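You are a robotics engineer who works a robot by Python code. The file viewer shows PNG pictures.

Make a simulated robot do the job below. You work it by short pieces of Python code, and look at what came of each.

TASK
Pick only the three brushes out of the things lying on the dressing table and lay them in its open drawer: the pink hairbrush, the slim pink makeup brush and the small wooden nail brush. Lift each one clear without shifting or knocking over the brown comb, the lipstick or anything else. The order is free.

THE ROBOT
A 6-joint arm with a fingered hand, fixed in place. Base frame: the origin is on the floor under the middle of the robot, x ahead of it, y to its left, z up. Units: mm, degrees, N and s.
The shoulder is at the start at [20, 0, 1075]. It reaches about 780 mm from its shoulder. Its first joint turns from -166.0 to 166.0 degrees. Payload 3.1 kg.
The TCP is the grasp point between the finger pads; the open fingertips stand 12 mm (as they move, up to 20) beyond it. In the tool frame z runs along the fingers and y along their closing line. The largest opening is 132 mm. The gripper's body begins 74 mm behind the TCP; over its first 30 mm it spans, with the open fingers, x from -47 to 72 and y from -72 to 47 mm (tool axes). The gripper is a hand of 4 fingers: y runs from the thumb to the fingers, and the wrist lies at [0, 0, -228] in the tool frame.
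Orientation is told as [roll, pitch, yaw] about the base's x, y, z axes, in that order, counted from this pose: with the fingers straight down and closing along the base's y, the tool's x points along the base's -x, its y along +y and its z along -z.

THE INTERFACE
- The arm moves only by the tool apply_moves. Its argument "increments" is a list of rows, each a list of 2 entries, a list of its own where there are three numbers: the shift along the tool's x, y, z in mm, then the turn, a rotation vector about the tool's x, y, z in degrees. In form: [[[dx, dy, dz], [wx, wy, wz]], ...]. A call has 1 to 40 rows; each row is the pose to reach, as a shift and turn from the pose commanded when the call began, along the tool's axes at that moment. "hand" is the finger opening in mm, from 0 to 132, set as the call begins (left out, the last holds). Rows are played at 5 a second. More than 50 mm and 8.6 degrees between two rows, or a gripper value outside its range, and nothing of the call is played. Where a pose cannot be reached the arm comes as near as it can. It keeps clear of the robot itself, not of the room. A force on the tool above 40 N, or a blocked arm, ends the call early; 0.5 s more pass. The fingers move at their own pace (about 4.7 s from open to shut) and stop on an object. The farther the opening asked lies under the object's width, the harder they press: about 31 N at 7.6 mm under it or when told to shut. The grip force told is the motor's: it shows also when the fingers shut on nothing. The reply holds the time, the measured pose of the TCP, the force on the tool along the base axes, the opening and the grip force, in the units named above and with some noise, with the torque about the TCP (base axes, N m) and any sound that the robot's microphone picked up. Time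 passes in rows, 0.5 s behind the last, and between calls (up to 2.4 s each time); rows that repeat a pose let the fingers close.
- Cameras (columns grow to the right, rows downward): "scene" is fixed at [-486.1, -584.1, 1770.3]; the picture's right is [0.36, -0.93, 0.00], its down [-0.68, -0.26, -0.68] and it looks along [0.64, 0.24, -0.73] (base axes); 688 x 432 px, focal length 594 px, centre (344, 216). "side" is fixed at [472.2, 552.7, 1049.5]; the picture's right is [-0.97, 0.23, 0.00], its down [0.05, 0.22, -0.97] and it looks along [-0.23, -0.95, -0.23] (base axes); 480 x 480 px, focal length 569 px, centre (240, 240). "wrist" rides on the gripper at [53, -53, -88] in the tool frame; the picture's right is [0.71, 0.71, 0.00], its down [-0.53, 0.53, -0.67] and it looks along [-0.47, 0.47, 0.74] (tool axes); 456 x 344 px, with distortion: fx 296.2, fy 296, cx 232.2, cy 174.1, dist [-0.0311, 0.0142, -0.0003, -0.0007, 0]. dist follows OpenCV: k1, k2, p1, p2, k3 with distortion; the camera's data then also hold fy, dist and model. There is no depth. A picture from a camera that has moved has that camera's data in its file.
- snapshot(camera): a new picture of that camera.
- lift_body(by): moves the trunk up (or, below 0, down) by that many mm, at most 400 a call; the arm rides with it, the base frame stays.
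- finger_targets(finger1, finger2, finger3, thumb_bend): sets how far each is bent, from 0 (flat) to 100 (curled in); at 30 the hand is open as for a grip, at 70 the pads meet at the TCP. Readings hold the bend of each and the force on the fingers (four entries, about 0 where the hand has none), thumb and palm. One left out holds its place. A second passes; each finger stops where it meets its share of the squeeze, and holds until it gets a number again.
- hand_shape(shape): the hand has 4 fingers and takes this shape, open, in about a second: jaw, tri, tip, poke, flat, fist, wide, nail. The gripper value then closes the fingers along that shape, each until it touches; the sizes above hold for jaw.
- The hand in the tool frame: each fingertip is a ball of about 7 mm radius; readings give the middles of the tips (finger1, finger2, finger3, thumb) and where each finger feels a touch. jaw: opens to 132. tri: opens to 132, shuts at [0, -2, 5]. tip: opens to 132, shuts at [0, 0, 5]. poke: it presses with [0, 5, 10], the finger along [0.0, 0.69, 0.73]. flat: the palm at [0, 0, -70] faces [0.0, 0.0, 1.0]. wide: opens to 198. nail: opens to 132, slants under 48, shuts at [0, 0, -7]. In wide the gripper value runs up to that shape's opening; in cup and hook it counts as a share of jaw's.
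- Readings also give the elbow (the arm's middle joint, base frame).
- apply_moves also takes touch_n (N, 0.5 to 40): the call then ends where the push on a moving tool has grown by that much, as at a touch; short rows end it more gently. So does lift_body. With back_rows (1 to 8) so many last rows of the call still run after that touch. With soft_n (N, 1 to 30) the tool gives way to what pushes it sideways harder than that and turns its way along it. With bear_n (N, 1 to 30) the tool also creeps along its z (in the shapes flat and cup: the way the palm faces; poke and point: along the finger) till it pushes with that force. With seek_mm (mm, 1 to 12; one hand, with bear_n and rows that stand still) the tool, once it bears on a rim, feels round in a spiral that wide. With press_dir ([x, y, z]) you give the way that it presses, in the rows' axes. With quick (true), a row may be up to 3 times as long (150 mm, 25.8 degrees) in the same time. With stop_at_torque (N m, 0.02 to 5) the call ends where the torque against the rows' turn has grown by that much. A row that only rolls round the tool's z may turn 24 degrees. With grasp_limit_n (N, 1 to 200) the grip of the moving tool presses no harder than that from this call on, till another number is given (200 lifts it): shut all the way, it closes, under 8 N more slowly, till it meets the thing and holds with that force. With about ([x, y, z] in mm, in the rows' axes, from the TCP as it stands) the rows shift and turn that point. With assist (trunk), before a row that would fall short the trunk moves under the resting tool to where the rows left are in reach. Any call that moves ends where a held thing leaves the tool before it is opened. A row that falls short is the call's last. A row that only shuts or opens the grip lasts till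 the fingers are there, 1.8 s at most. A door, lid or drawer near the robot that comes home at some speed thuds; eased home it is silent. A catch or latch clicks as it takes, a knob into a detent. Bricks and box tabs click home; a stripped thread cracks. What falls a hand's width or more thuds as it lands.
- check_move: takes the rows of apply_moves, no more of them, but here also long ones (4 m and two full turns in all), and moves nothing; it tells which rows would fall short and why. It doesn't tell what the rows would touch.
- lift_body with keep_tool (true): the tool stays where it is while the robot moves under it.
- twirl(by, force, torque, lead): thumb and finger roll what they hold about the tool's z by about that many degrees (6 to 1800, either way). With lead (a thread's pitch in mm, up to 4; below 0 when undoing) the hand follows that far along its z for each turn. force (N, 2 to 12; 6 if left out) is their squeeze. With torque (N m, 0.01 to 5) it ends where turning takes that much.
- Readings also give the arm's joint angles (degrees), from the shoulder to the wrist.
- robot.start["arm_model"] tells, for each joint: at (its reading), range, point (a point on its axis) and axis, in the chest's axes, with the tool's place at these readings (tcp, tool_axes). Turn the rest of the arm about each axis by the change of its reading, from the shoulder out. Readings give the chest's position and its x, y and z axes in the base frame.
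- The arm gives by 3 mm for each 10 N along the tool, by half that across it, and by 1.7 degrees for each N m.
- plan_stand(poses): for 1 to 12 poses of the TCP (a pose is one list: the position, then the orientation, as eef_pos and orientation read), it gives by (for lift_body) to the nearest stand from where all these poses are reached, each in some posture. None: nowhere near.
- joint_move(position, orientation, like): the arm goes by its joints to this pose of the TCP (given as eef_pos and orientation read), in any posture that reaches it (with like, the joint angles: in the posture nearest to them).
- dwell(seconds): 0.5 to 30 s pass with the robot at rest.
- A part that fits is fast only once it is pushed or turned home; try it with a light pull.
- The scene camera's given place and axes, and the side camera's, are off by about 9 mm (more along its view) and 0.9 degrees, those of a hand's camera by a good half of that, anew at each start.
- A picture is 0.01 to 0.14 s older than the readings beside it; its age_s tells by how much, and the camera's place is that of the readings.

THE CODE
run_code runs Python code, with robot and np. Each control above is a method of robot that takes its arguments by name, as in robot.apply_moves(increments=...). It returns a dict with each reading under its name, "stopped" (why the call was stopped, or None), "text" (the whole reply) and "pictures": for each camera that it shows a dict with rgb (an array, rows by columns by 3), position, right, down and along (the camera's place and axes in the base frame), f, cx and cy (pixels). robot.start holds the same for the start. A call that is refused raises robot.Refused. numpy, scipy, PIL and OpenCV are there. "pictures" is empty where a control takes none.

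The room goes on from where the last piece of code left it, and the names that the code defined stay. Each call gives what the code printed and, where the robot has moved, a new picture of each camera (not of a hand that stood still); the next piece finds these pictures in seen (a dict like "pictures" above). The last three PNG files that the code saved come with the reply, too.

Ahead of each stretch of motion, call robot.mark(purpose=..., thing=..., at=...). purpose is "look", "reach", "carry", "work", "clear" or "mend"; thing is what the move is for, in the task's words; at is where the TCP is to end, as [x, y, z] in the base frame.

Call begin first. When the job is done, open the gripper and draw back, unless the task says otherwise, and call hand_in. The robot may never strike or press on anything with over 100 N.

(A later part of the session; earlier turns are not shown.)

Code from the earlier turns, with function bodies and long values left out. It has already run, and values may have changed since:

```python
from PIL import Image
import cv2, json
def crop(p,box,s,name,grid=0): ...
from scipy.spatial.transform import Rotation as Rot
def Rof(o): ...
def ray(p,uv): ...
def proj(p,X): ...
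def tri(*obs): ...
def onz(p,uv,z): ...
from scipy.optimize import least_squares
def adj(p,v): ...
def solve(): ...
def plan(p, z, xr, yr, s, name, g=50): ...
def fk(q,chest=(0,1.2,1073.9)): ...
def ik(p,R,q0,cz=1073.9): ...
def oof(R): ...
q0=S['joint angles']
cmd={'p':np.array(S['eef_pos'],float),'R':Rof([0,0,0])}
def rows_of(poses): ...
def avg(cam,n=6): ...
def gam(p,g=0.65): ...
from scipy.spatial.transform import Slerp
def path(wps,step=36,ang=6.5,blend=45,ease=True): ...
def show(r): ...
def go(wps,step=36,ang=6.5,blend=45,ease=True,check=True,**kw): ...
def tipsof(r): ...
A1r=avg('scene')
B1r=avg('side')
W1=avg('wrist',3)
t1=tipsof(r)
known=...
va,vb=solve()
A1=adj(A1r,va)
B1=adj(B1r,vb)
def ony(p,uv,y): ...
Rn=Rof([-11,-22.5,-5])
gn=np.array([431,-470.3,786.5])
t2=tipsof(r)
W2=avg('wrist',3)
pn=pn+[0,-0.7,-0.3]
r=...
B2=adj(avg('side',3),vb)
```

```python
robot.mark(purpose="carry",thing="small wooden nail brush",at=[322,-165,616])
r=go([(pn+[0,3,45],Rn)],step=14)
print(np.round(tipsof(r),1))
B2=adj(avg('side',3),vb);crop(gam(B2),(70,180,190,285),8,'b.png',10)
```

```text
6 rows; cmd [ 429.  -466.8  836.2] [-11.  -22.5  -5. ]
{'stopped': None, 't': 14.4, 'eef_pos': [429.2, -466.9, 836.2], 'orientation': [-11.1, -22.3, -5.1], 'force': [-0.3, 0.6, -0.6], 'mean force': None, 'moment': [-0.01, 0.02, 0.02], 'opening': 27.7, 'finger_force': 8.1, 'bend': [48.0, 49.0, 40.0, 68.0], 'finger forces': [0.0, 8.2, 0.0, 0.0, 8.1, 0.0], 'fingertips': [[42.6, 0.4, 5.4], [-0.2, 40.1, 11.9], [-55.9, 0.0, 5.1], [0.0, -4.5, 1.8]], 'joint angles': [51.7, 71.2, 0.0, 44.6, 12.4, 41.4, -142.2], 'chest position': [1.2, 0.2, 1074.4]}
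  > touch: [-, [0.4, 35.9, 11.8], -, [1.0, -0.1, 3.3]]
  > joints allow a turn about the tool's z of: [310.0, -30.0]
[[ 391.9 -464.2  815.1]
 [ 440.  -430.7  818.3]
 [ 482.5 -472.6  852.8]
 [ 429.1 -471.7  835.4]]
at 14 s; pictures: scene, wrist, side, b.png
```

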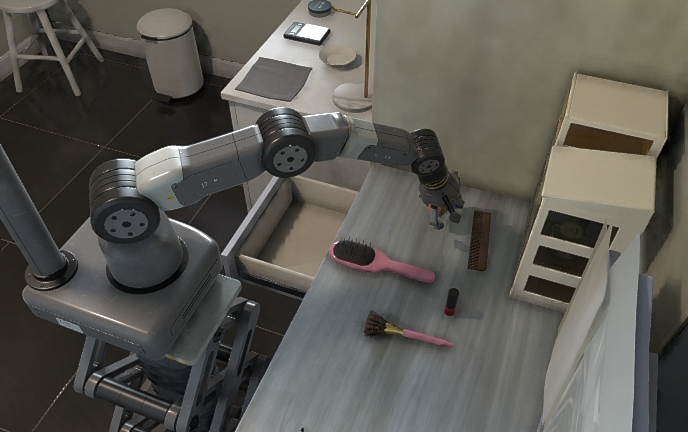

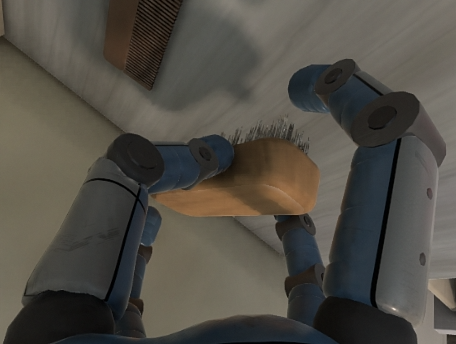

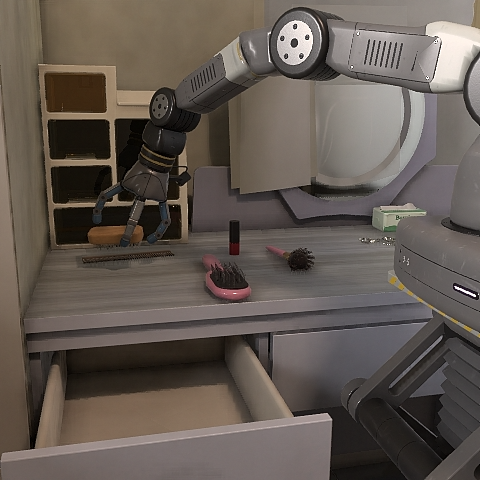

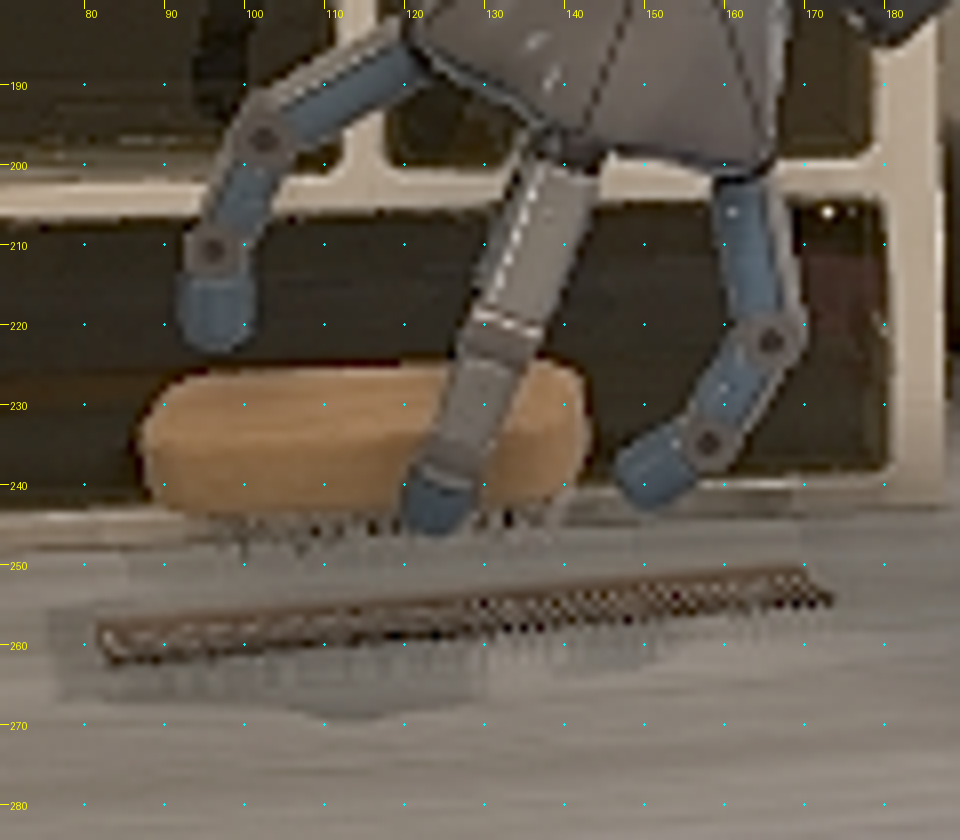

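```python
rl=r
W3=avg('wrist',3);print('change since last picture',np.abs(W3['rgb'].astype(int)-seen['wrist']['rgb'])[110:230,150:330].mean())
def wfix(p):
    q=dict(p);q['position']=p['position']+3.5*p['right']+1.0*p['down'];return q
W3=wfix(W3)
def outline(L,Wd,rad,z):
    pts=[]
    for sx,sy,a0 in((1,1,0),(-1,1,90),(-1,-1,180),(1,-1,270)):
        for a in np.radians(np.arange(a0,a0+91,18)): pts.append([sx*(L/2-rad)+rad*np.cos(a),sy*(Wd/2-rad)+rad*np.sin(a),z])
    return np.array(pts)
def overlay(p,polys,box,s,name):
    im=np.array(Image.fromarray(gam(p)).crop(box).resize(((box[2]-box[0])*s,(box[3]-box[1])*s),Image.BICUBIC))
    for P in polys:
        uv=np.array([(proj(p,X)-box[:2]+.5)*s for X in P]).round().astype(np.int32);cv2.polylines(im,[uv],True,(0,255,0),1)
    Image.fromarray(im).save(name)
cb=np.array([451,-451.5,831.]);Rb=Rot.from_euler('xyz',[-19,0,-1],degrees=True).as_matrix()
polys=[cb+outline(94,33,11,z)@Rb.T for z in(-8.5,8.5)]+[cb+outline(78,24,4,-25)@Rb.T]
overlay(B2,polys,(70,200,170,270),9,'a.png');overlay(W3,polys,(120,90,340,240),4,'b.png')
Rp=Rot.from_euler('z',-88,degrees=True).as_matrix()@Rb.T@Rn
off=Rp@Rn.T@(cb-cmd['p'])
pp=np.array([320,-180,584+25.5])-off
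print(oof(Rp),pp,[ (pp+Rp@np.array(t)).round() for t in rl['fingertips']],'cam',pp+Rp@[53,-53,-88])
print([(pp+Rp@np.array([a,b,c])).round() for a in(-47,47) for b in(-47,47) for c in(-74,-104)])
for dz in (0,100,220): print(ik(pp+[0,0,dz],Rp,[10,80,0,80,-60,30,40]))
```

```text
change since last picture 0.9699382716049383
[  9.21 -19.93 -99.38] [ 302.76121276 -158.89192759  609.30839204] [array([ 310., -121.,  590.]), array([ 343., -168.,  604.]), array([ 295., -213.,  624.]), array([ 299., -159.,  607.])] cam [249.72509473 -72.54855969 664.93206511]
[array([ 242., -171.,  687.]), array([ 239., -160.,  715.]), array([ 334., -181.,  701.]), array([ 331., -170.,  729.]), array([256., -84., 655.]), array([253., -73., 683.]), array([349., -94., 669.]), array([345., -83., 697.])]
(array([  16.7,   79.2,    0. ,  108.8, -136.3,   27.1,  128.7]), 0.0)
(array([  16.7,   57.9,    0. ,  124.8, -127.8,   23.4,  119.3]), 0.0)
(array([ 16.7,  30.9,   0. , 134.3, -82. ,  18.5,  70.7]), 0.0)
at 14 s; pictures: a.png, b.png
```

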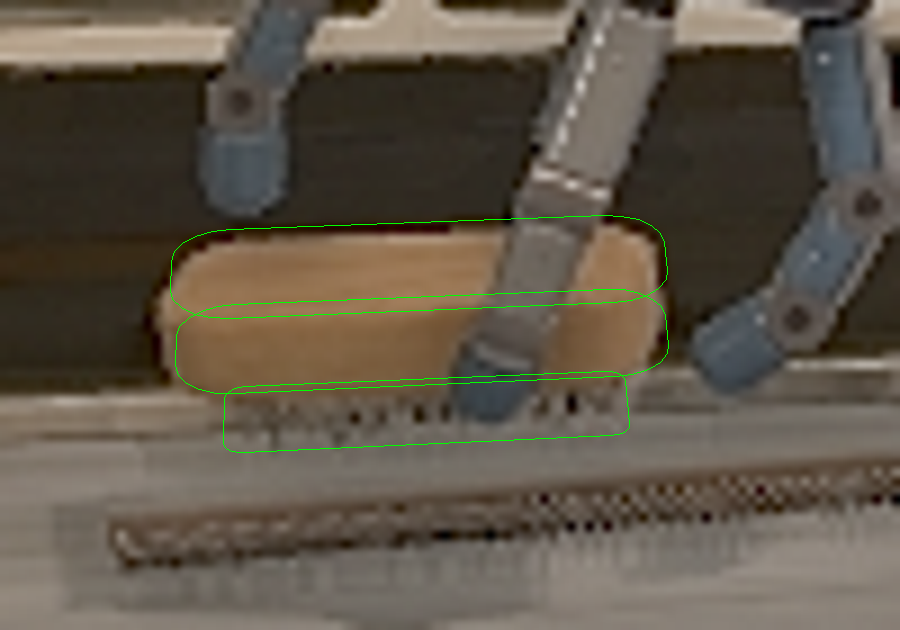

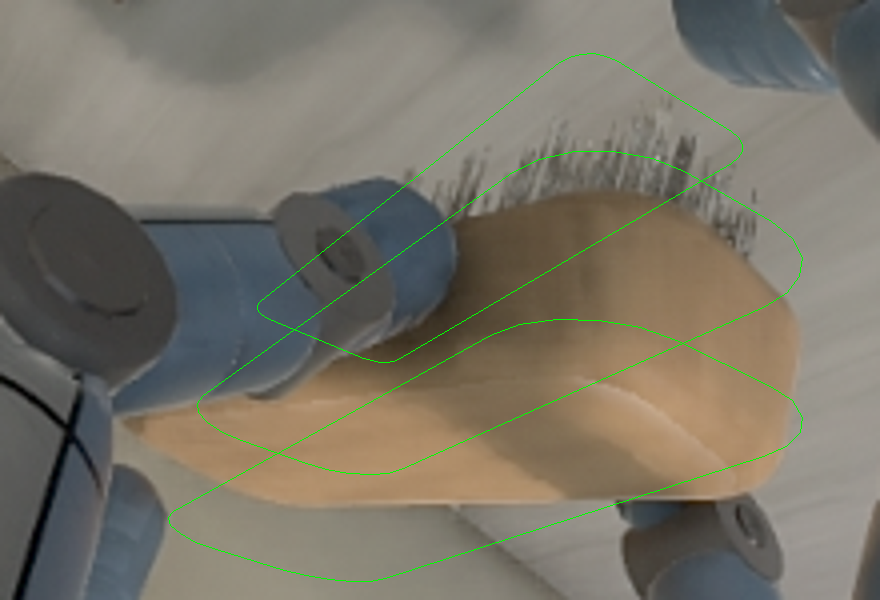

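```python
def un(pts,o,s): return np.array(pts)/s-.5+o
wS=un([(122,420),(170,458),(230,490),(300,505),(450,504),(620,500),(745,495),(785,455),(798,380),(797,315),(750,260),(680,208),(600,190),(530,200),(470,218)],(120,90),4)
wT=un([(330,400),(450,385),(570,378),(650,405),(720,460)],(120,90),4)
sS=un([(158,310),(175,270),(230,240),(400,230),(600,222),(650,245),(662,310),(650,345),(600,372),(400,383),(230,390),(175,372)],(70,200),9)
sT=un([(250,308),(400,301),(600,288)],(70,200),9)
def sd(poly,pts):
    out=[]
    a=poly;b=np.roll(poly,-1,0);d=b-a
    for q in pts:
        t=np.clip(((q-a)*d).sum(1)/((d*d).sum(1)+1e-9),0,1);m=np.linalg.norm(a+t[:,None]*d-q,axis=1).min()
        out.append(m*cv2.pointPolygonTest(poly.astype(np.float32),tuple(map(float,q)),False))
    return np.array(out)
from scipy.spatial import ConvexHull
def model(x):
    Rb=Rot.from_euler('xyz',x[3:6],degrees=True).as_matrix();L,Wd,H=x[6:9]
    return [x[:3]+outline(L-i,Wd-i,11-i/2,z)@Rb.T for i,z in((4,H/2),(0,H/2-2.5),(0,-H/2+2.5),(4,-H/2))]
def f(x):
    M=model(x);res=[]
    for p,Ss,Tt,s in((W3,wS,wT,2.),(B2,sS,sT,.6)):
        U=[np.array([proj(p,X) for X in m]) for m in M];A=np.vstack(U);h=A[ConvexHull(A).vertices]
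        res+=list(sd(h,Ss)/s)+list(sd(U[0],Tt)/s)
    return np.r_[res,(x[6:9]-[94,35,19])/1.]
s=least_squares(f,[451,-455,832,-20,0,-12,94,35,19],diff_step=1e-4);print(s.x.round(1),s.cost)
overlay(B2,model(s.x),(70,200,170,270),9,'a.png');overlay(W3,model(s.x),(120,90,340,240),4,'b.png')
xb=s.x
```

```text
[ 452.5 -456.8  829.1  -16.3    4.2  -15.    94.2   33.8   18.7] 5.851704032888707
at 14 s; pictures: a.png, b.png
```

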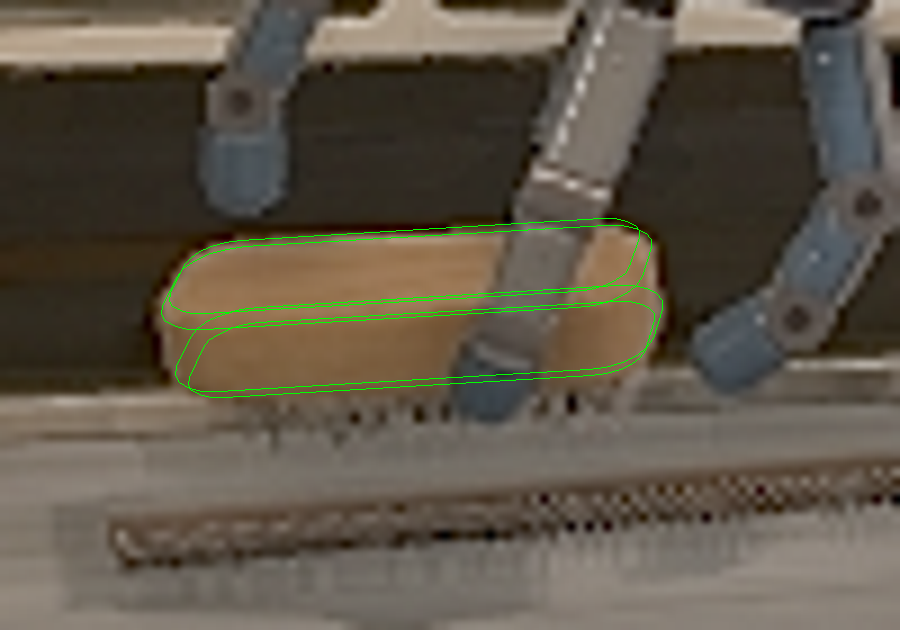

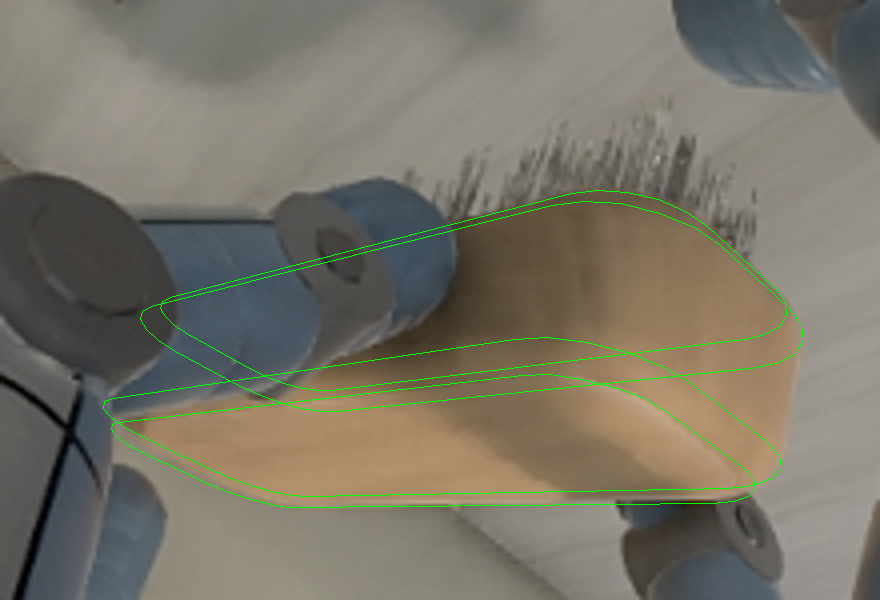

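```python
cb=xb[:3].copy();Rb=Rot.from_euler('xyz',[-16,3,-15],degrees=True).as_matrix()
for yw in (-70,-85):
    Rp=Rot.from_euler('z',yw,degrees=True).as_matrix()@Rb.T@Rn
    off=Rp@Rn.T@(cb-cmd['p'])
    pp=np.array([491,-181,584+25.5])-off
    print(oof(Rp),pp.round(1),[ (pp+Rp@np.array(t)).round() for t in rl['fingertips']],'cam',(pp+Rp@[53,-53,-88]).round(),'knuckle',(pp+Rp@[0,66,-35]).round(),(pp+Rp@[-66,0,-35]).round())
    print([(pp+Rp@np.array([a,b,c])).round() for a in(-47,47) for b in(-47,47) for c in(-74,-104)])
    for dz in (0,100,220): print(ik(pp+[0,0,dz],Rp,[10,80,0,80,-60,30,40]))
    wps=[([455,-330,850],Slerp([0,1],Rot.from_matrix([Rn,Rp]))(.45).as_matrix()),(pp+[0,4,215],Rp),(pp+[0,0,25],Rp)]
    ps=path(wps,step=28,ang=6);print(len(ps),robot.check_move(increments=rows_of(ps))['text'])
    q=rl['joint angles']
    for p,R in ps: q,e=ik(p,R,q);print('  ',p.round(),q,e)
```

```text
[  6.18 -27.22 -67.7 ] [ 468.3 -167.5  611. ] [array([ 456., -134.,  587.]), array([ 508., -155.,  604.]), array([ 489., -215.,  632.]), array([ 465., -170.,  609.])] cam [ 379. -113.  659.] knuckle [ 518. -126.  648.] [ 481. -209.  672.]
[array([ 422., -198.,  693.]), array([ 413., -187.,  720.]), array([ 506., -158.,  702.]), array([ 498., -147.,  729.]), array([ 390., -121.,  650.]), array([ 382., -109.,  677.]), array([475., -81., 659.]), array([466., -69., 686.])]
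(array([ 11.9,  86.7,   0. ,  74.4, -97.1,  18.6,  58.2]), 0.0)
(array([ 11.9,  66.9,   0. ,  91.8, -89.7,  18.4,  50.5]), 0.0)
(array([ 11.9,  46. ,   0. , 101.2, -59. ,  21.6,  18. ]), 0.0)
21 every row is in reach
fingertips at the last pose, as now bent (base frame): [[455.0, -134.0, 612.0], [507.0, -154.0, 630.0], [488.0, -215.0, 657.0], [465.0, -169.0, 634.0]]
   [ 431. -458.  837.] [  50.9   69.5    0.    48.3   12.2   38.9 -140. ] 0.0
   [ 434. -441.  839.] [  49.2   65.3    0.    56.5   11.7   34.1 -135.3] 0.0
   [ 439. -415.  841.] [  46.5   60.5    0.    66.1    9.9   28.3 -127. ] 0.0
   [ 444. -389.  844.] [  43.6   56.7    0.    73.7    6.6   23.7 -116.7] 0.0
   [ 449. -363.  847.] [  40.4   53.5    0.    79.9    1.2   20.  -104.1] 0.0
   [ 453. -336.  847.] [ 37.   51.    0.   85.1  -6.7  17.2 -88.7] 0.0
   [ 456. -310.  846.] [ 33.5  49.    0.   89.6 -17.4  15.1 -70.3] 0.0
   [ 459. -284.  843.] [ 29.9  47.7   0.   93.4 -30.3  14.1 -49.4] 0.0
   [ 461. -258.  840.] [ 26.   46.8   0.   96.5 -42.8  14.3 -28.6] 0.0
   [ 463. -231.  836.] [ 22.1  46.4   0.   98.8 -52.2  15.7 -10.7] 0.0
   [ 465. -205.  832.] [ 18.   46.3   0.  100.3 -57.9  17.7   3.5] 0.0
   [ 467. -184.  824.] [ 14.5  47.2   0.  100.7 -61.3  19.5  15.2] 0.0
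   [ 468. -170.  809.] [ 12.3  49.5   0.  100.3 -65.2  20.2  24.2] 0.0
   [ 468. -165.  788.] [ 11.5  53.1   0.   99.3 -71.3  19.7  31.4] 0.0
   [ 468. -165.  762.] [ 11.5  57.6   0.   97.3 -78.4  19.   38.9] 0.0
   [ 468. -165.  735.] [ 11.6  62.4   0.   94.7 -84.9  18.6  45.7] 0.0
   [ 468. -166.  708.] [ 11.7  67.3   0.   91.5 -90.2  18.5  51.2] 0.0
   [ 468. -167.  682.] [ 11.8  72.4   0.   87.8 -94.1  18.5  55.3] 0.0
   [ 468. -167.  659.] [ 11.9  76.9   0.   84.  -96.3  18.6  57.5] 0.0
   [ 468. -167.  644.] [ 11.9  79.9   0.   81.2 -97.2  18.6  58.4] 0.0
   [ 468. -168.  636.] [ 11.9  81.5   0.   79.7 -97.4  18.6  58.6] 0.0
[  6.18 -27.22 -82.7 ] [ 472.5 -162.1  611. ] [array([ 469., -127.,  587.]), array([ 514., -160.,  604.]), array([ 480., -214.,  632.]), array([ 468., -164.,  609.])] cam [400. -86. 659.] knuckle [ 531. -135.  648.] [ 474. -205.  672.]
[array([ 420., -179.,  693.]), array([ 415., -166.,  720.]), array([ 512., -163.,  702.]), array([ 507., -150.,  729.]), array([409., -97., 650.]), array([404., -83., 677.]), array([501., -80., 659.]), array([496., -67., 686.])]
(array([  8.6,  89.8,   0. ,  65. , -67.3,  26.3,  44.4]), 0.0)
(array([  8.6,  69.7,   0. ,  83.7, -64.7,  26.8,  41.5]), 0.0)
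(array([  8.6,  49.5,   0. ,  93.4, -49.2,  32.6,  23.8]), 0.0)
22 every row is in reach
fingertips at the last pose, as now bent (base frame): [[469.0, -126.0, 612.0], [514.0, -159.0, 630.0], [480.0, -213.0, 657.0], [469.0, -163.0, 634.0]]
   [ 431. -459.  837.] [  50.9   69.5    0.    48.2   12.    38.8 -139.6] 0.0
   [ 434. -443.  839.] [  49.2   65.5    0.    56.4   11.    33.8 -134. ] 0.0
   [ 438. -419.  841.] [  46.4   60.8    0.    65.7    8.    27.9 -123.8] 0.0
   [ 443. -394.  843.] [  43.5   57.1    0.    73.     2.9   23.3 -111.1] 0.0
   [ 447. -370.  846.] [ 40.2  54.2   0.   78.8  -4.8  20.1 -95.6] 0.0
   [ 452. -346.  847.] [ 36.8  51.8   0.   83.5 -14.8  18.2 -77.4] 0.0
   [ 455. -322.  847.] [ 33.3  50.1   0.   87.3 -26.   17.6 -57.8] 0.0
   [ 458. -297.  845.] [ 29.6  49.    0.   90.4 -36.6  18.  -38.6] 0.0
   [ 461. -272.  842.] [ 25.8  48.4   0.   92.7 -44.8  19.5 -21.6] 0.0
   [ 463. -247.  838.] [ 21.9  48.2   0.   94.2 -49.9  21.7  -7.5] 0.0
   [ 466. -222.  835.] [ 18.   48.3   0.   94.9 -52.1  24.4   3.8] 0.0
   [ 469. -198.  831.] [ 14.1  48.8   0.   94.9 -52.4  27.4  13.1] 0.0
   [ 471. -177.  824.] [ 10.9  50.3   0.   93.9 -51.8  30.   21.2] 0.0
   [ 472. -164.  810.] [  9.   52.8   0.   92.6 -52.4  30.9  27.2] 0.0
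   [ 473. -159.  788.] [  8.2  56.2   0.   91.4 -55.3  29.9  31.2] 0.0
   [ 473. -159.  762.] [  8.3  60.6   0.   89.3 -58.9  28.6  35.3] 0.0
   [ 473. -160.  735.] [  8.4  65.3   0.   86.7 -62.1  27.6  38.9] 0.0
   [ 473. -161.  708.] [  8.4  70.1   0.   83.4 -64.9  26.9  42. ] 0.0
   [ 473. -161.  682.] [  8.5  75.1   0.   79.5 -66.9  26.4  44.1] 0.0
   [ 473. -162.  659.] [  8.6  79.6   0.   75.5 -67.9  26.2  45.2] 0.0
   [ 473. -162.  644.] [  8.6  82.7   0.   72.5 -68.2  26.1  45.4] 0.0
   [ 473. -162.  636.] [  8.6  84.3   0.   70.9 -68.1  26.1  45.4] 0.0
at 14 s; pictures: scene, wrist, side
```

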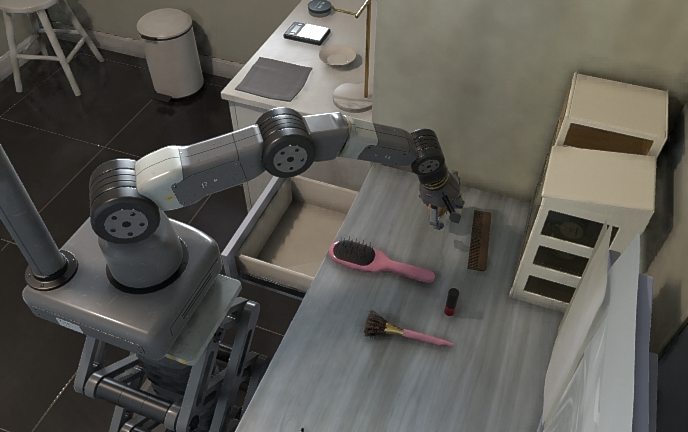

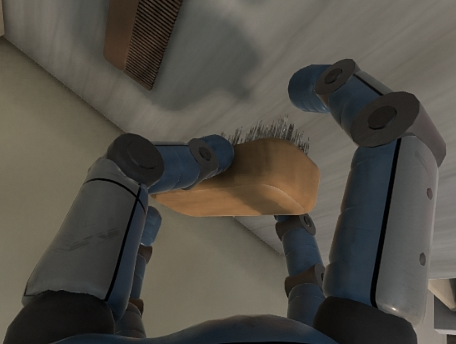

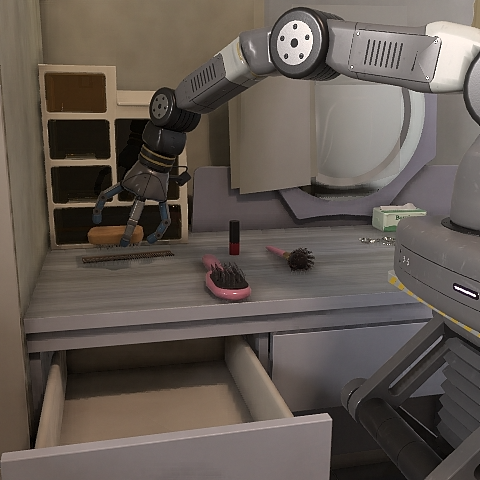

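```python
Rp=Rof([5,-22,-83]);pp=np.array([475,-164,614.])
robot.mark(purpose="carry",thing="small wooden nail brush",at=list(map(float,pp)))
r=go([([455,-330,850],Slerp([0,1],Rot.from_matrix([Rn,Rp]))(.45).as_matrix()),(pp+[0,8,215],Rp),(pp+[0,0,16],Rp)],step=27,ang=5.5)
print(np.round(tipsof(r),1))
B2=adj(avg('side',3),vb);crop(gam(B2),(30,330,200,460),6,'b.png',10)
A2=adj(avg('scene',3),va);crop(gam(A2),(250,150,380,280),7,'a.png',10)
```

```text
23 rows; cmd [ 475. -164.  630.] [  5. -22. -83.]
{'stopped': None, 't': 19.5, 'eef_pos': [474.4, -162.3, 630.0], 'orientation': [5.1, -21.8, -82.9], 'force': [0.2, 0.4, 0.0], 'mean force': None, 'moment': [0.03, -0.03, -0.02], 'opening': 27.7, 'finger_force': 8.1, 'bend': [48.0, 49.0, 40.0, 68.0], 'finger forces': [0.1, 8.1, 0.0, 0.0, 8.1, 0.0], 'fingertips': [[42.6, 0.4, 5.4], [-0.2, 40.1, 11.9], [-55.9, 0.0, 5.1], [0.0, -4.5, 1.8]], 'joint angles': [10.9, 84.7, 0.0, 68.0, -52.7, 24.0, 29.2], 'chest position': [2.1, 0.6, 1074.7]}
  > touch: [-, [-0.2, 35.6, 11.1], -, [-0.3, 0.3, 3.1]]
  > joints allow a turn about the tool's z of: [140.0, -200.0]
[[ 470.6 -124.9  609.2]
 [ 515.5 -160.5  622.4]
 [ 481.5 -215.6  646. ]
 [ 470.2 -163.6  628. ]]
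at 19 s; pictures: scene, wrist, side, b.png, a.png
```

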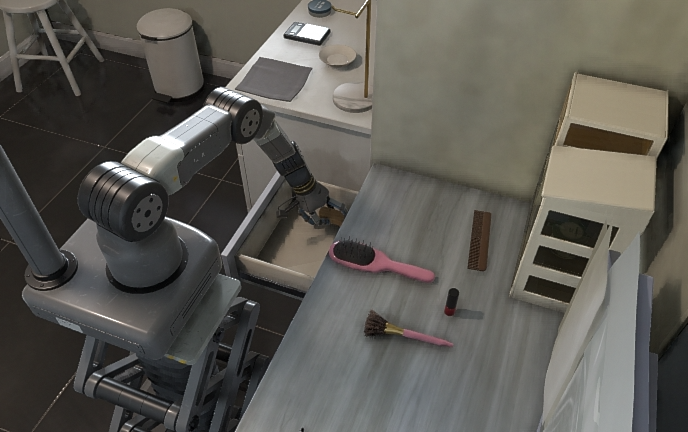

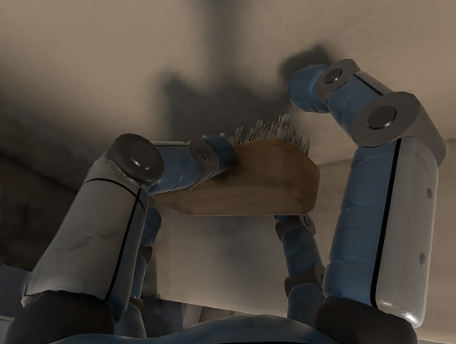

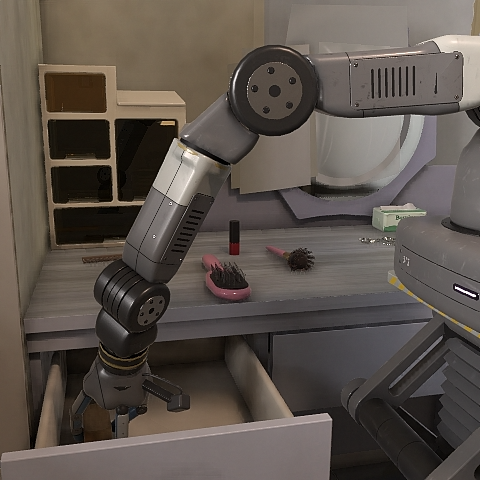

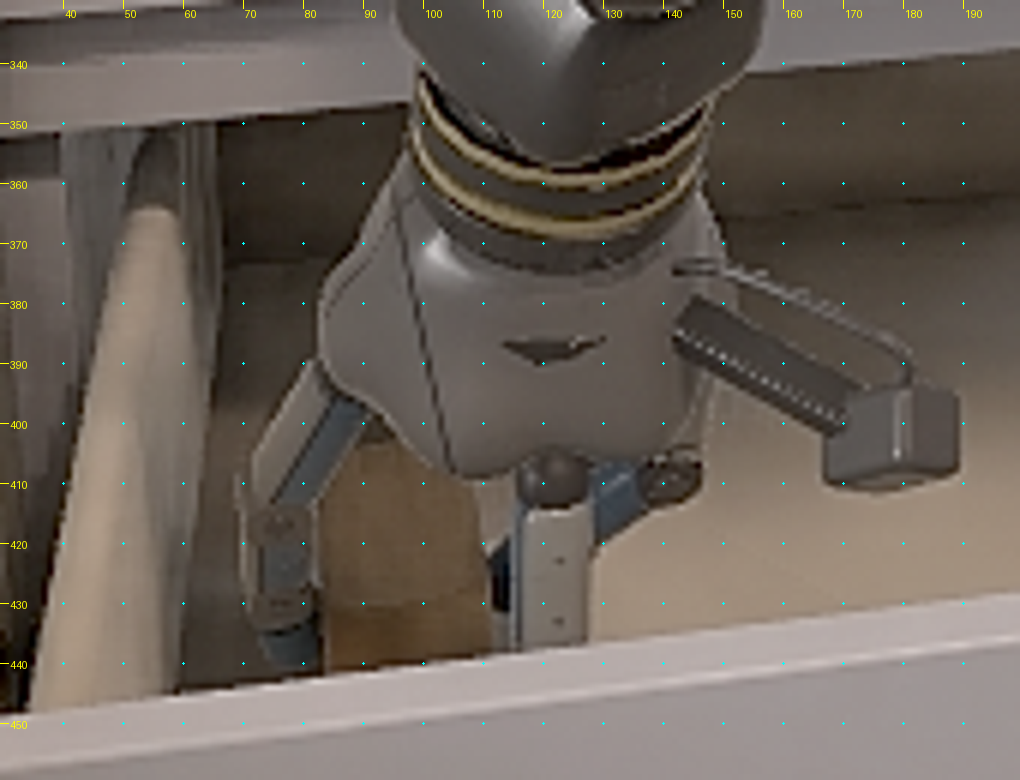

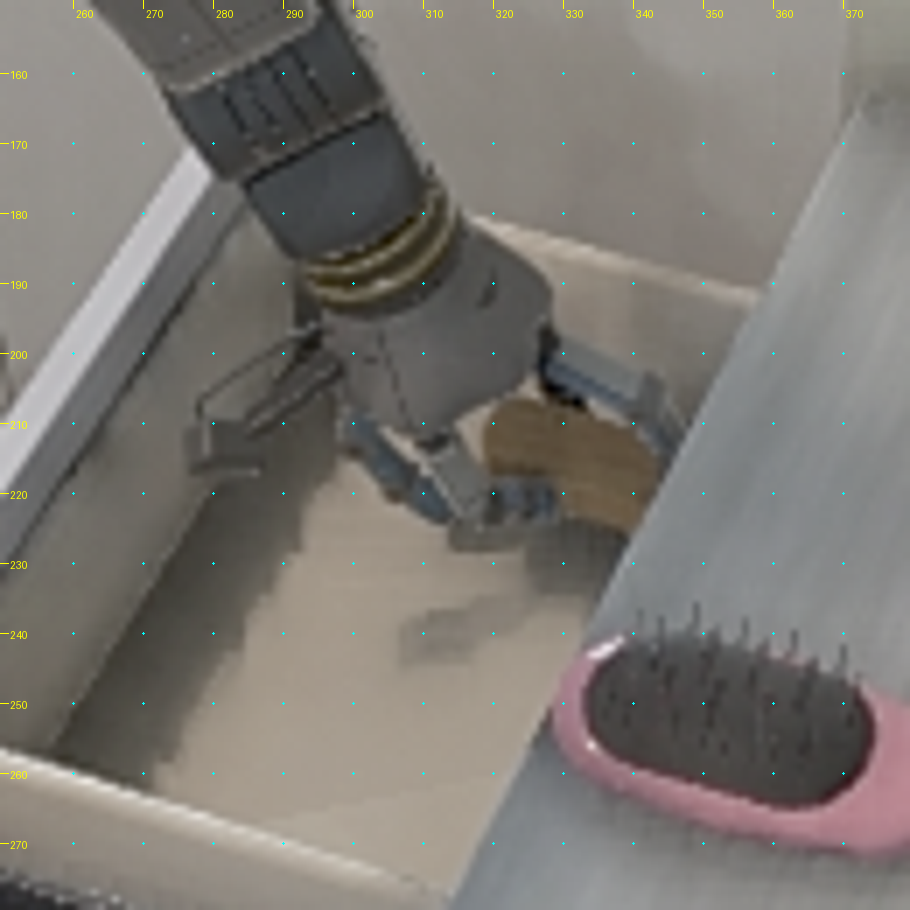

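```python
r=go([(pp+[0,0,-10],Rp)],step=3,ease=False,touch_n=2.0)
print(np.round(tipsof(r),1))
```

```text
9 rows; cmd [ 474.4 -162.3  614.5] [  5.1 -21.8 -82.9]
{'stopped': "stopped in row 8: the force on the tool changed by as much as was asked; the commanded pose now lies on the row's line, as far along as the tool got", 't': 21.5, 'eef_pos': [474.4, -162.3, 614.5], 'orientation': [5.1, -21.8, -82.9], 'force': [-0.5, 0.0, 1.2], 'mean force': None, 'moment': [-0.01, 0.0, 0.0], 'opening': 34.6, 'finger_force': 0.7, 'bend': [48.0, 57.0, 40.0, 65.0], 'finger forces': [0.2, 0.4, 0.1, 0.0, 0.3, 0.1], 'fingertips': [[44.0, 0.3, 4.5], [-0.1, 24.9, 9.4], [-55.9, 0.0, 5.1], [-0.6, -22.8, 10.6]], 'joint angles': [10.9, 88.2, 0.0, 64.3, -52.3, 24.1, 28.7], 'chest position': [2.0, 0.7, 1074.7]}
  > touch: [-, [-0.3, 19.4, 8.7], -, -]
  > joints allow a turn about the tool's z of: [140.0, -200.0]
  > stopped in row 8: the force on the tool changed by as much as was asked; the commanded pose now lies on the row's line, as far along as the tool got
[[ 470.2 -123.3  594. ]
 [ 500.2 -161.9  607.9]
 [ 481.5 -215.6  630.5]
 [ 453.4 -170.2  603. ]]
at 22 s; pictures: scene, wrist, side
```

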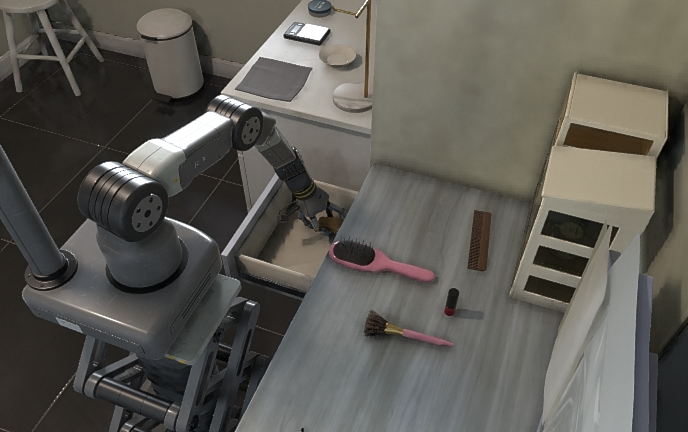

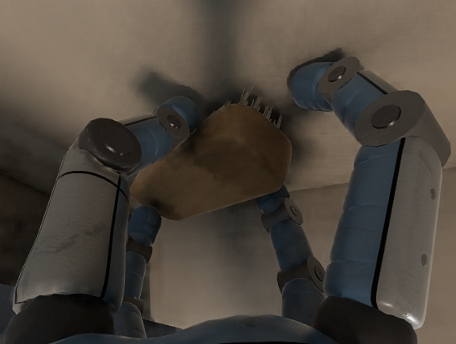

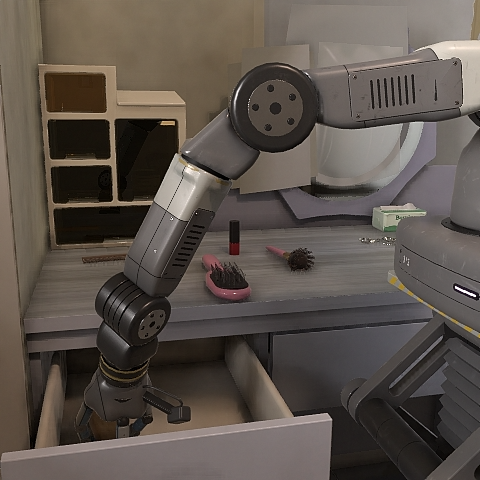

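```python
robot.mark(purpose="clear",thing="small wooden nail brush",at=[465,-155,800])
r=robot.finger_targets(finger2=47,thumb_bend=47);show(r)
A3=adj(avg('scene',5),va);B3=adj(avg('side',5),vb)
plan(A3,771,(90,330),(-590,-240),3.4,'a.png',20)
print('handle end',tri((A3,(428,276.3)),(B3,(208.8,259.5))),'head end',tri((A3,(329.5,248.5)),(B3,(232,294))))
print('makeup',tri((A3,(403,331.3)),(B3,(285,254.5))),tri((A3,(452,344.2)),(B3,(266,246.8))),tri((A3,(385,327.2)),(B3,(292.5,257.5))))
```

```text
{'stopped': None, 't': 22.9, 'eef_pos': [475.8, -162.2, 613.6], 'orientation': [5.1, -21.8, -82.9], 'force': [-0.2, -0.5, 0.7], 'mean force': [0.17, -0.02, 0.57], 'moment': [0.02, 0.02, -0.01], 'opening': 50.0, 'finger_force': 0.5, 'bend': [48.0, 47.0, 40.0, 47.0], 'finger forces': [0.5, 0.1, 0.0, 0.0, 0.0, 0.0], 'fingertips': [[42.8, -0.4, 4.8], [-0.8, 44.6, 8.5], [-55.9, 0.0, 5.1], [-0.5, -48.1, 6.4]], 'joint angles': [10.9, 88.3, 0.0, 64.0, -52.1, 24.2, 28.5], 'chest position': [2.0, 0.7, 1074.7]}
  > touch: [[44.0, -3.9, 13.2], -, -, -]
handle end (array([ 283.6, -471.6,  768.6]), [0.9, 0.9]) head end (array([ 284.5, -252.4,  770.3]), [4.0, 4.0])
makeup (array([ 135.9, -462.6,  772.1]), [0.4, 0.4]) (array([ 146.4, -557.6,  764.8]), [0.6, 0.6]) (array([ 131.7, -427.8,  774.5]), [0.5, 0.5])
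at 23 s; pictures: scene, wrist, side, a.png
```

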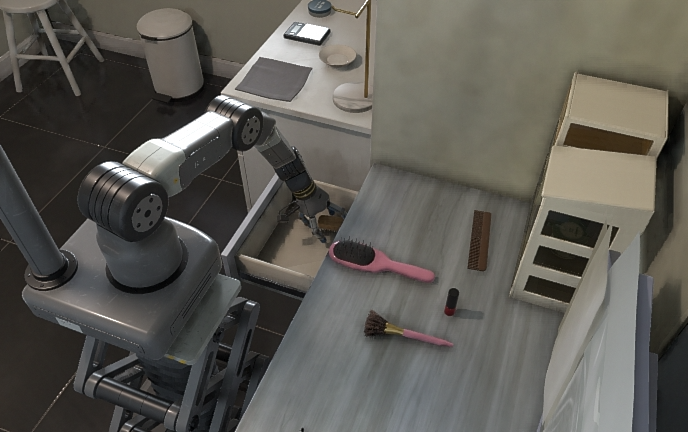

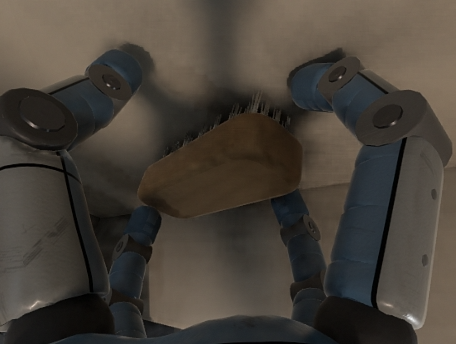

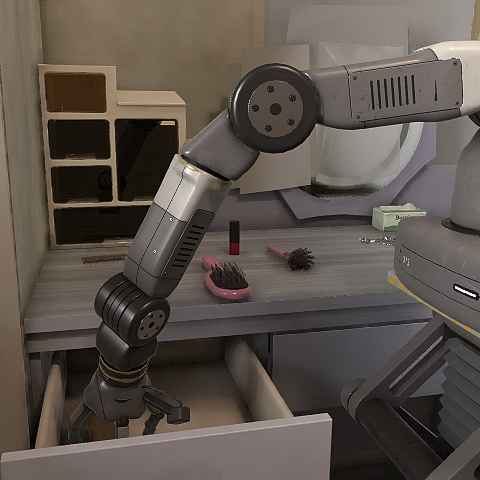

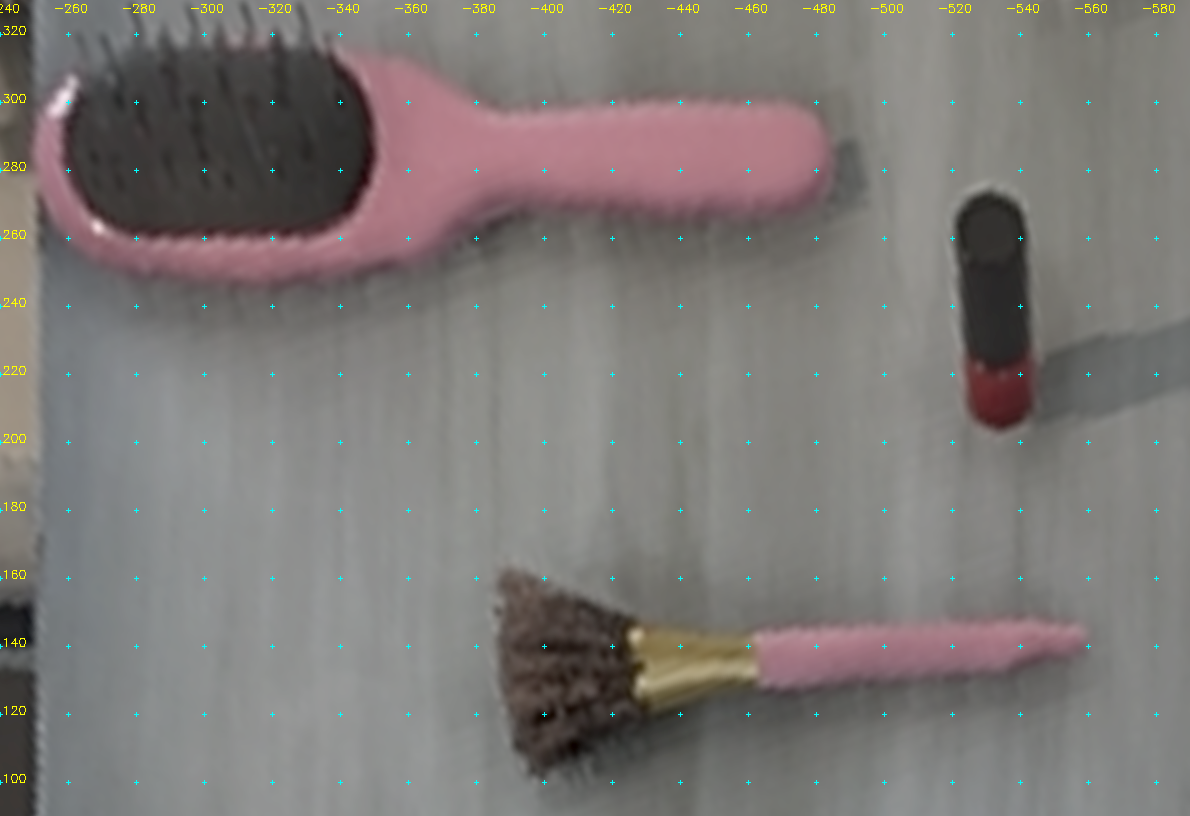

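```python
cmd['p']=np.array([475,-163.5,614.]);cmd['R']=Rp
Rh=Rof([0,0,-135]);ph=np.array([284,-410,775.5])
r=go([([474,-158,670],Rp),([455,-150,800],Rof([2,-10,-100]))],hand=84)
robot.mark(purpose="reach",thing="pink hairbrush",at=list(map(float,ph)))
r=go([([415,-200,860],Rof([1,-5,-113])),(ph+[8,15,85],Rh),(ph+[0,0,50],Rh)])
print(np.round(tipsof(r),1))
W4=wfix(avg('wrist',3));plan(W4,771,(200,370),(-560,-340),5,'a.png',20)
B4=adj(avg('side',3),vb);crop(gam(B4),(160,190,280,310),8,'b.png',10)
```

```text
8 rows; cmd [ 455. -150.  800.] [   2.  -10. -100.]
{'stopped': None, 't': 25.5, 'eef_pos': [454.5, -150.4, 798.1], 'orientation': [2.2, -10.0, -100.0], 'force': [-0.3, -1.0, -0.4], 'mean force': None, 'moment': [0.01, -0.04, -0.01], 'opening': 84.6, 'finger_force': 0.1, 'bend': [45.0, 44.0, 44.0, 44.0], 'finger forces': [0.0, 0.0, 0.0, 0.0, 0.0, 0.0], 'fingertips': [[48.0, 0.0, 5.1], [-0.9, 49.4, 4.8], [-48.7, -0.1, 4.2], [-0.4, -48.6, 4.7]], 'joint angles': [14.3, 54.6, 0.0, 84.7, -15.7, 38.7, 7.7], 'chest position': [2.0, 0.6, 1074.7]}
  > joints allow a turn about the tool's z of: [160.0, -180.0]
13 rows; cmd [ 284.  -410.   825.5] [   0.    0. -135.]
{'stopped': None, 't': 29.1, 'eef_pos': [284.6, -410.8, 824.4], 'orientation': [-0.3, 0.0, -134.9], 'force': [-0.6, 0.3, 0.0], 'mean force': None, 'moment': [0.0, 0.03, 0.03], 'opening': 84.6, 'finger_force': 0.2, 'bend': [45.0, 44.0, 44.0, 44.0], 'finger forces': [0.0, 0.0, 0.0, 0.1, 0.0, 0.0], 'fingertips': [[48.0, 0.0, 5.1], [-0.9, 49.4, 4.8], [-48.7, -0.1, 4.2], [-0.4, -48.6, 4.7]], 'joint angles': [57.2, 58.6, 0.0, 68.4, 0.0, 53.1, -12.3], 'chest position': [1.0, 0.2, 1073.7]}
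  > joints allow a turn about the tool's z of: [180.0, -160.0]
[[ 318.5 -376.8  819.3]
 [ 318.9 -446.3  819.3]
 [ 250.1 -445.2  820.2]
 [ 249.9 -376.8  820. ]]
at 29 s; pictures: scene, wrist, side, a.png, b.png
```

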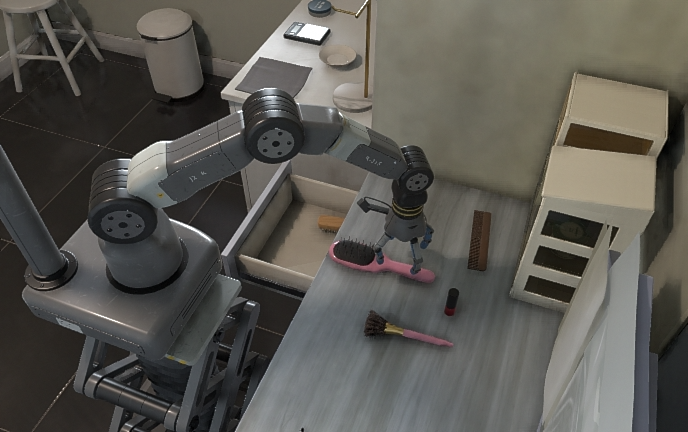

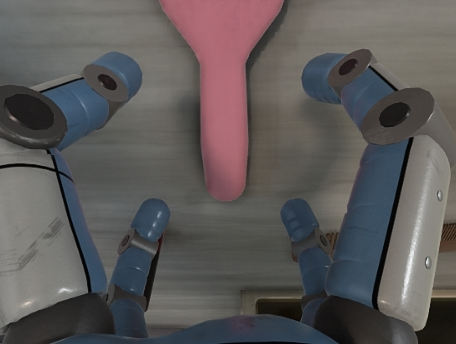

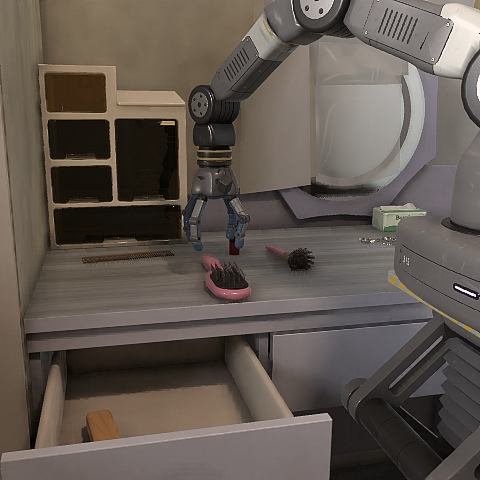

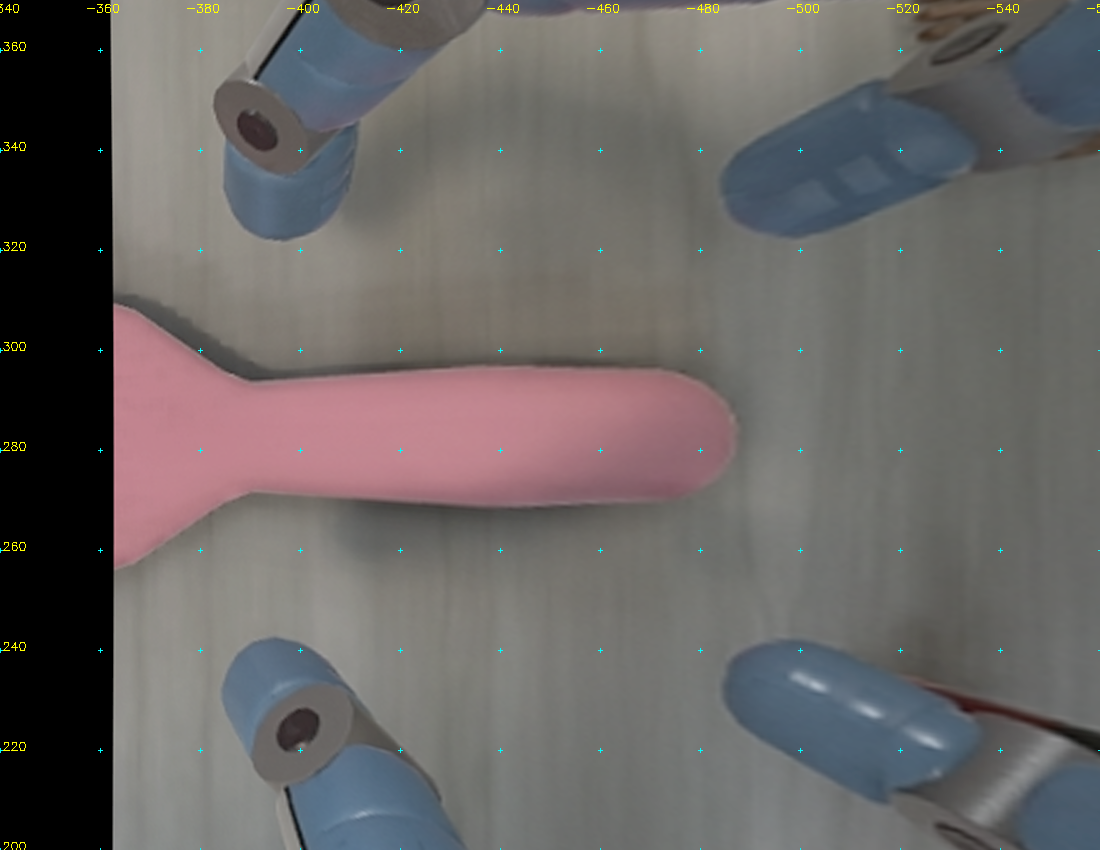

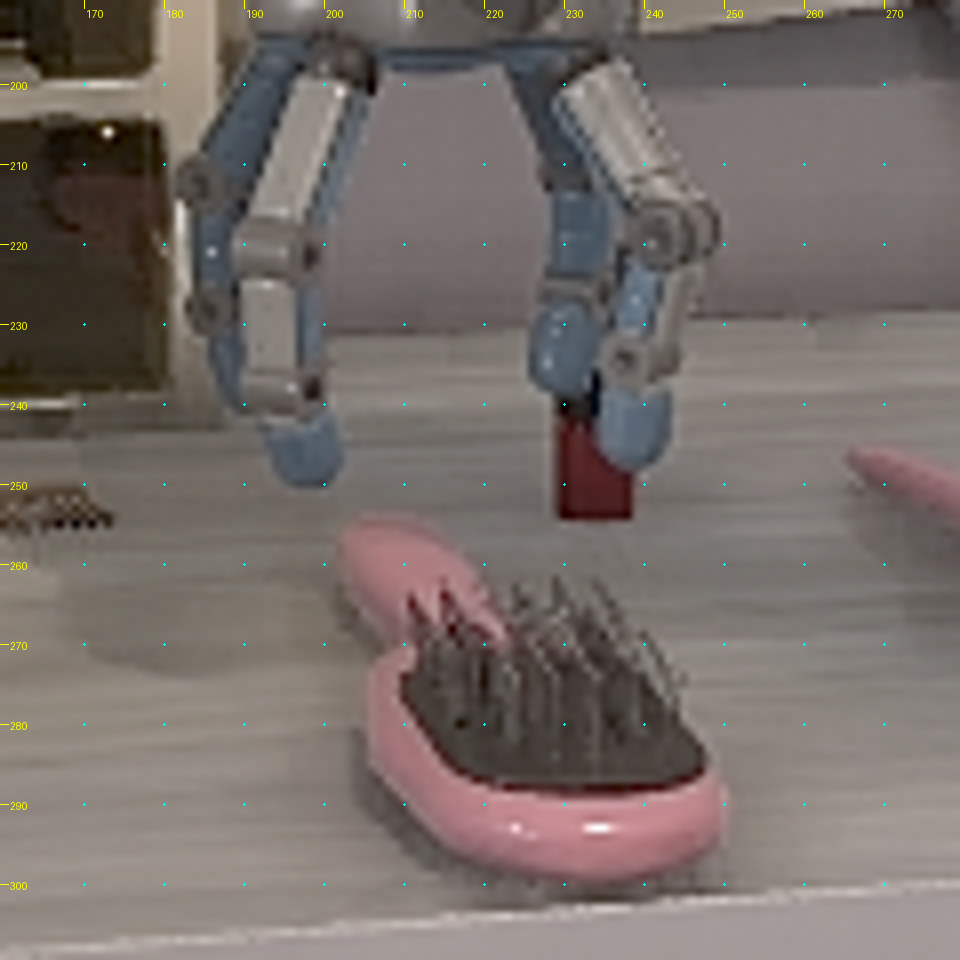

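```python
ph=np.array([283.8,-408,774.5])
r=go([(ph,Rh)],step=12,hand=68,touch_n=5)
def hold(n,**kw):
    r=robot.apply_moves(increments=[[[0,0,0],[0,0,0]]]*n,**kw);show(r);return r
if not r['stopped']:
    r=hold(1,hand=0,grasp_limit_n=26)
    print(np.round(tipsof(r),1))
```

```text
7 rows; cmd [ 283.8 -408.   774.5] [   0.    0. -135.]
{'stopped': None, 't': 31.6, 'eef_pos': [284.1, -407.4, 773.8], 'orientation': [-0.3, 0.0, -134.9], 'force': [0.2, 0.3, 0.2], 'mean force': None, 'moment': [0.02, 0.0, 0.0], 'opening': 67.6, 'finger_force': 0.0, 'bend': [50.0, 50.0, 50.0, 50.0], 'finger forces': [0.1, 0.0, 0.0, 0.1, 0.1, 0.1], 'fingertips': [[39.8, 0.1, 5.0], [0.1, 40.7, 4.7], [-40.0, -0.4, 5.2], [-0.5, -40.8, 5.6]], 'joint angles': [57.1, 65.2, 0.0, 67.3, 0.0, 47.7, -12.1], 'chest position': [1.1, 0.2, 1073.7]}
  > joints allow a turn about the tool's z of: [180.0, -160.0]
{'stopped': None, 't': 33.8, 'eef_pos': [284.0, -407.6, 773.7], 'orientation': [-0.3, 0.0, -134.9], 'force': [-0.3, 0.4, 0.0], 'mean force': [0.07, -0.2, 0.06], 'moment': [-0.02, 0.01, -0.01], 'opening': 32.7, 'finger_force': 26.7, 'bend': [61.0, 59.0, 61.0, 61.0], 'finger forces': [26.2, 25.4, 23.9, 0.1, 28.0, 0.0], 'fingertips': [[22.4, -1.0, 4.3], [0.7, 24.8, 3.5], [-23.7, 0.2, 4.4], [-0.8, -19.8, 3.9]], 'joint angles': [57.1, 65.1, 0.0, 67.4, -0.1, 47.6, -12.1], 'chest position': [1.1, 0.1, 1073.7]}
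  > touch: [[19.6, -2.0, 3.7], [-2.1, 23.1, 3.8], [-20.2, 3.0, 3.9], [2.3, -17.4, 4.8]]
  > joints allow a turn about the tool's z of: [180.0, -160.0]
[[ 299.1 -391.   769.4]
 [ 302.  -424.6  770.1]
 [ 267.4 -424.5  769.3]
 [ 269.4 -394.2  769.9]]
at 34 s; pictures: scene, wrist, side
```

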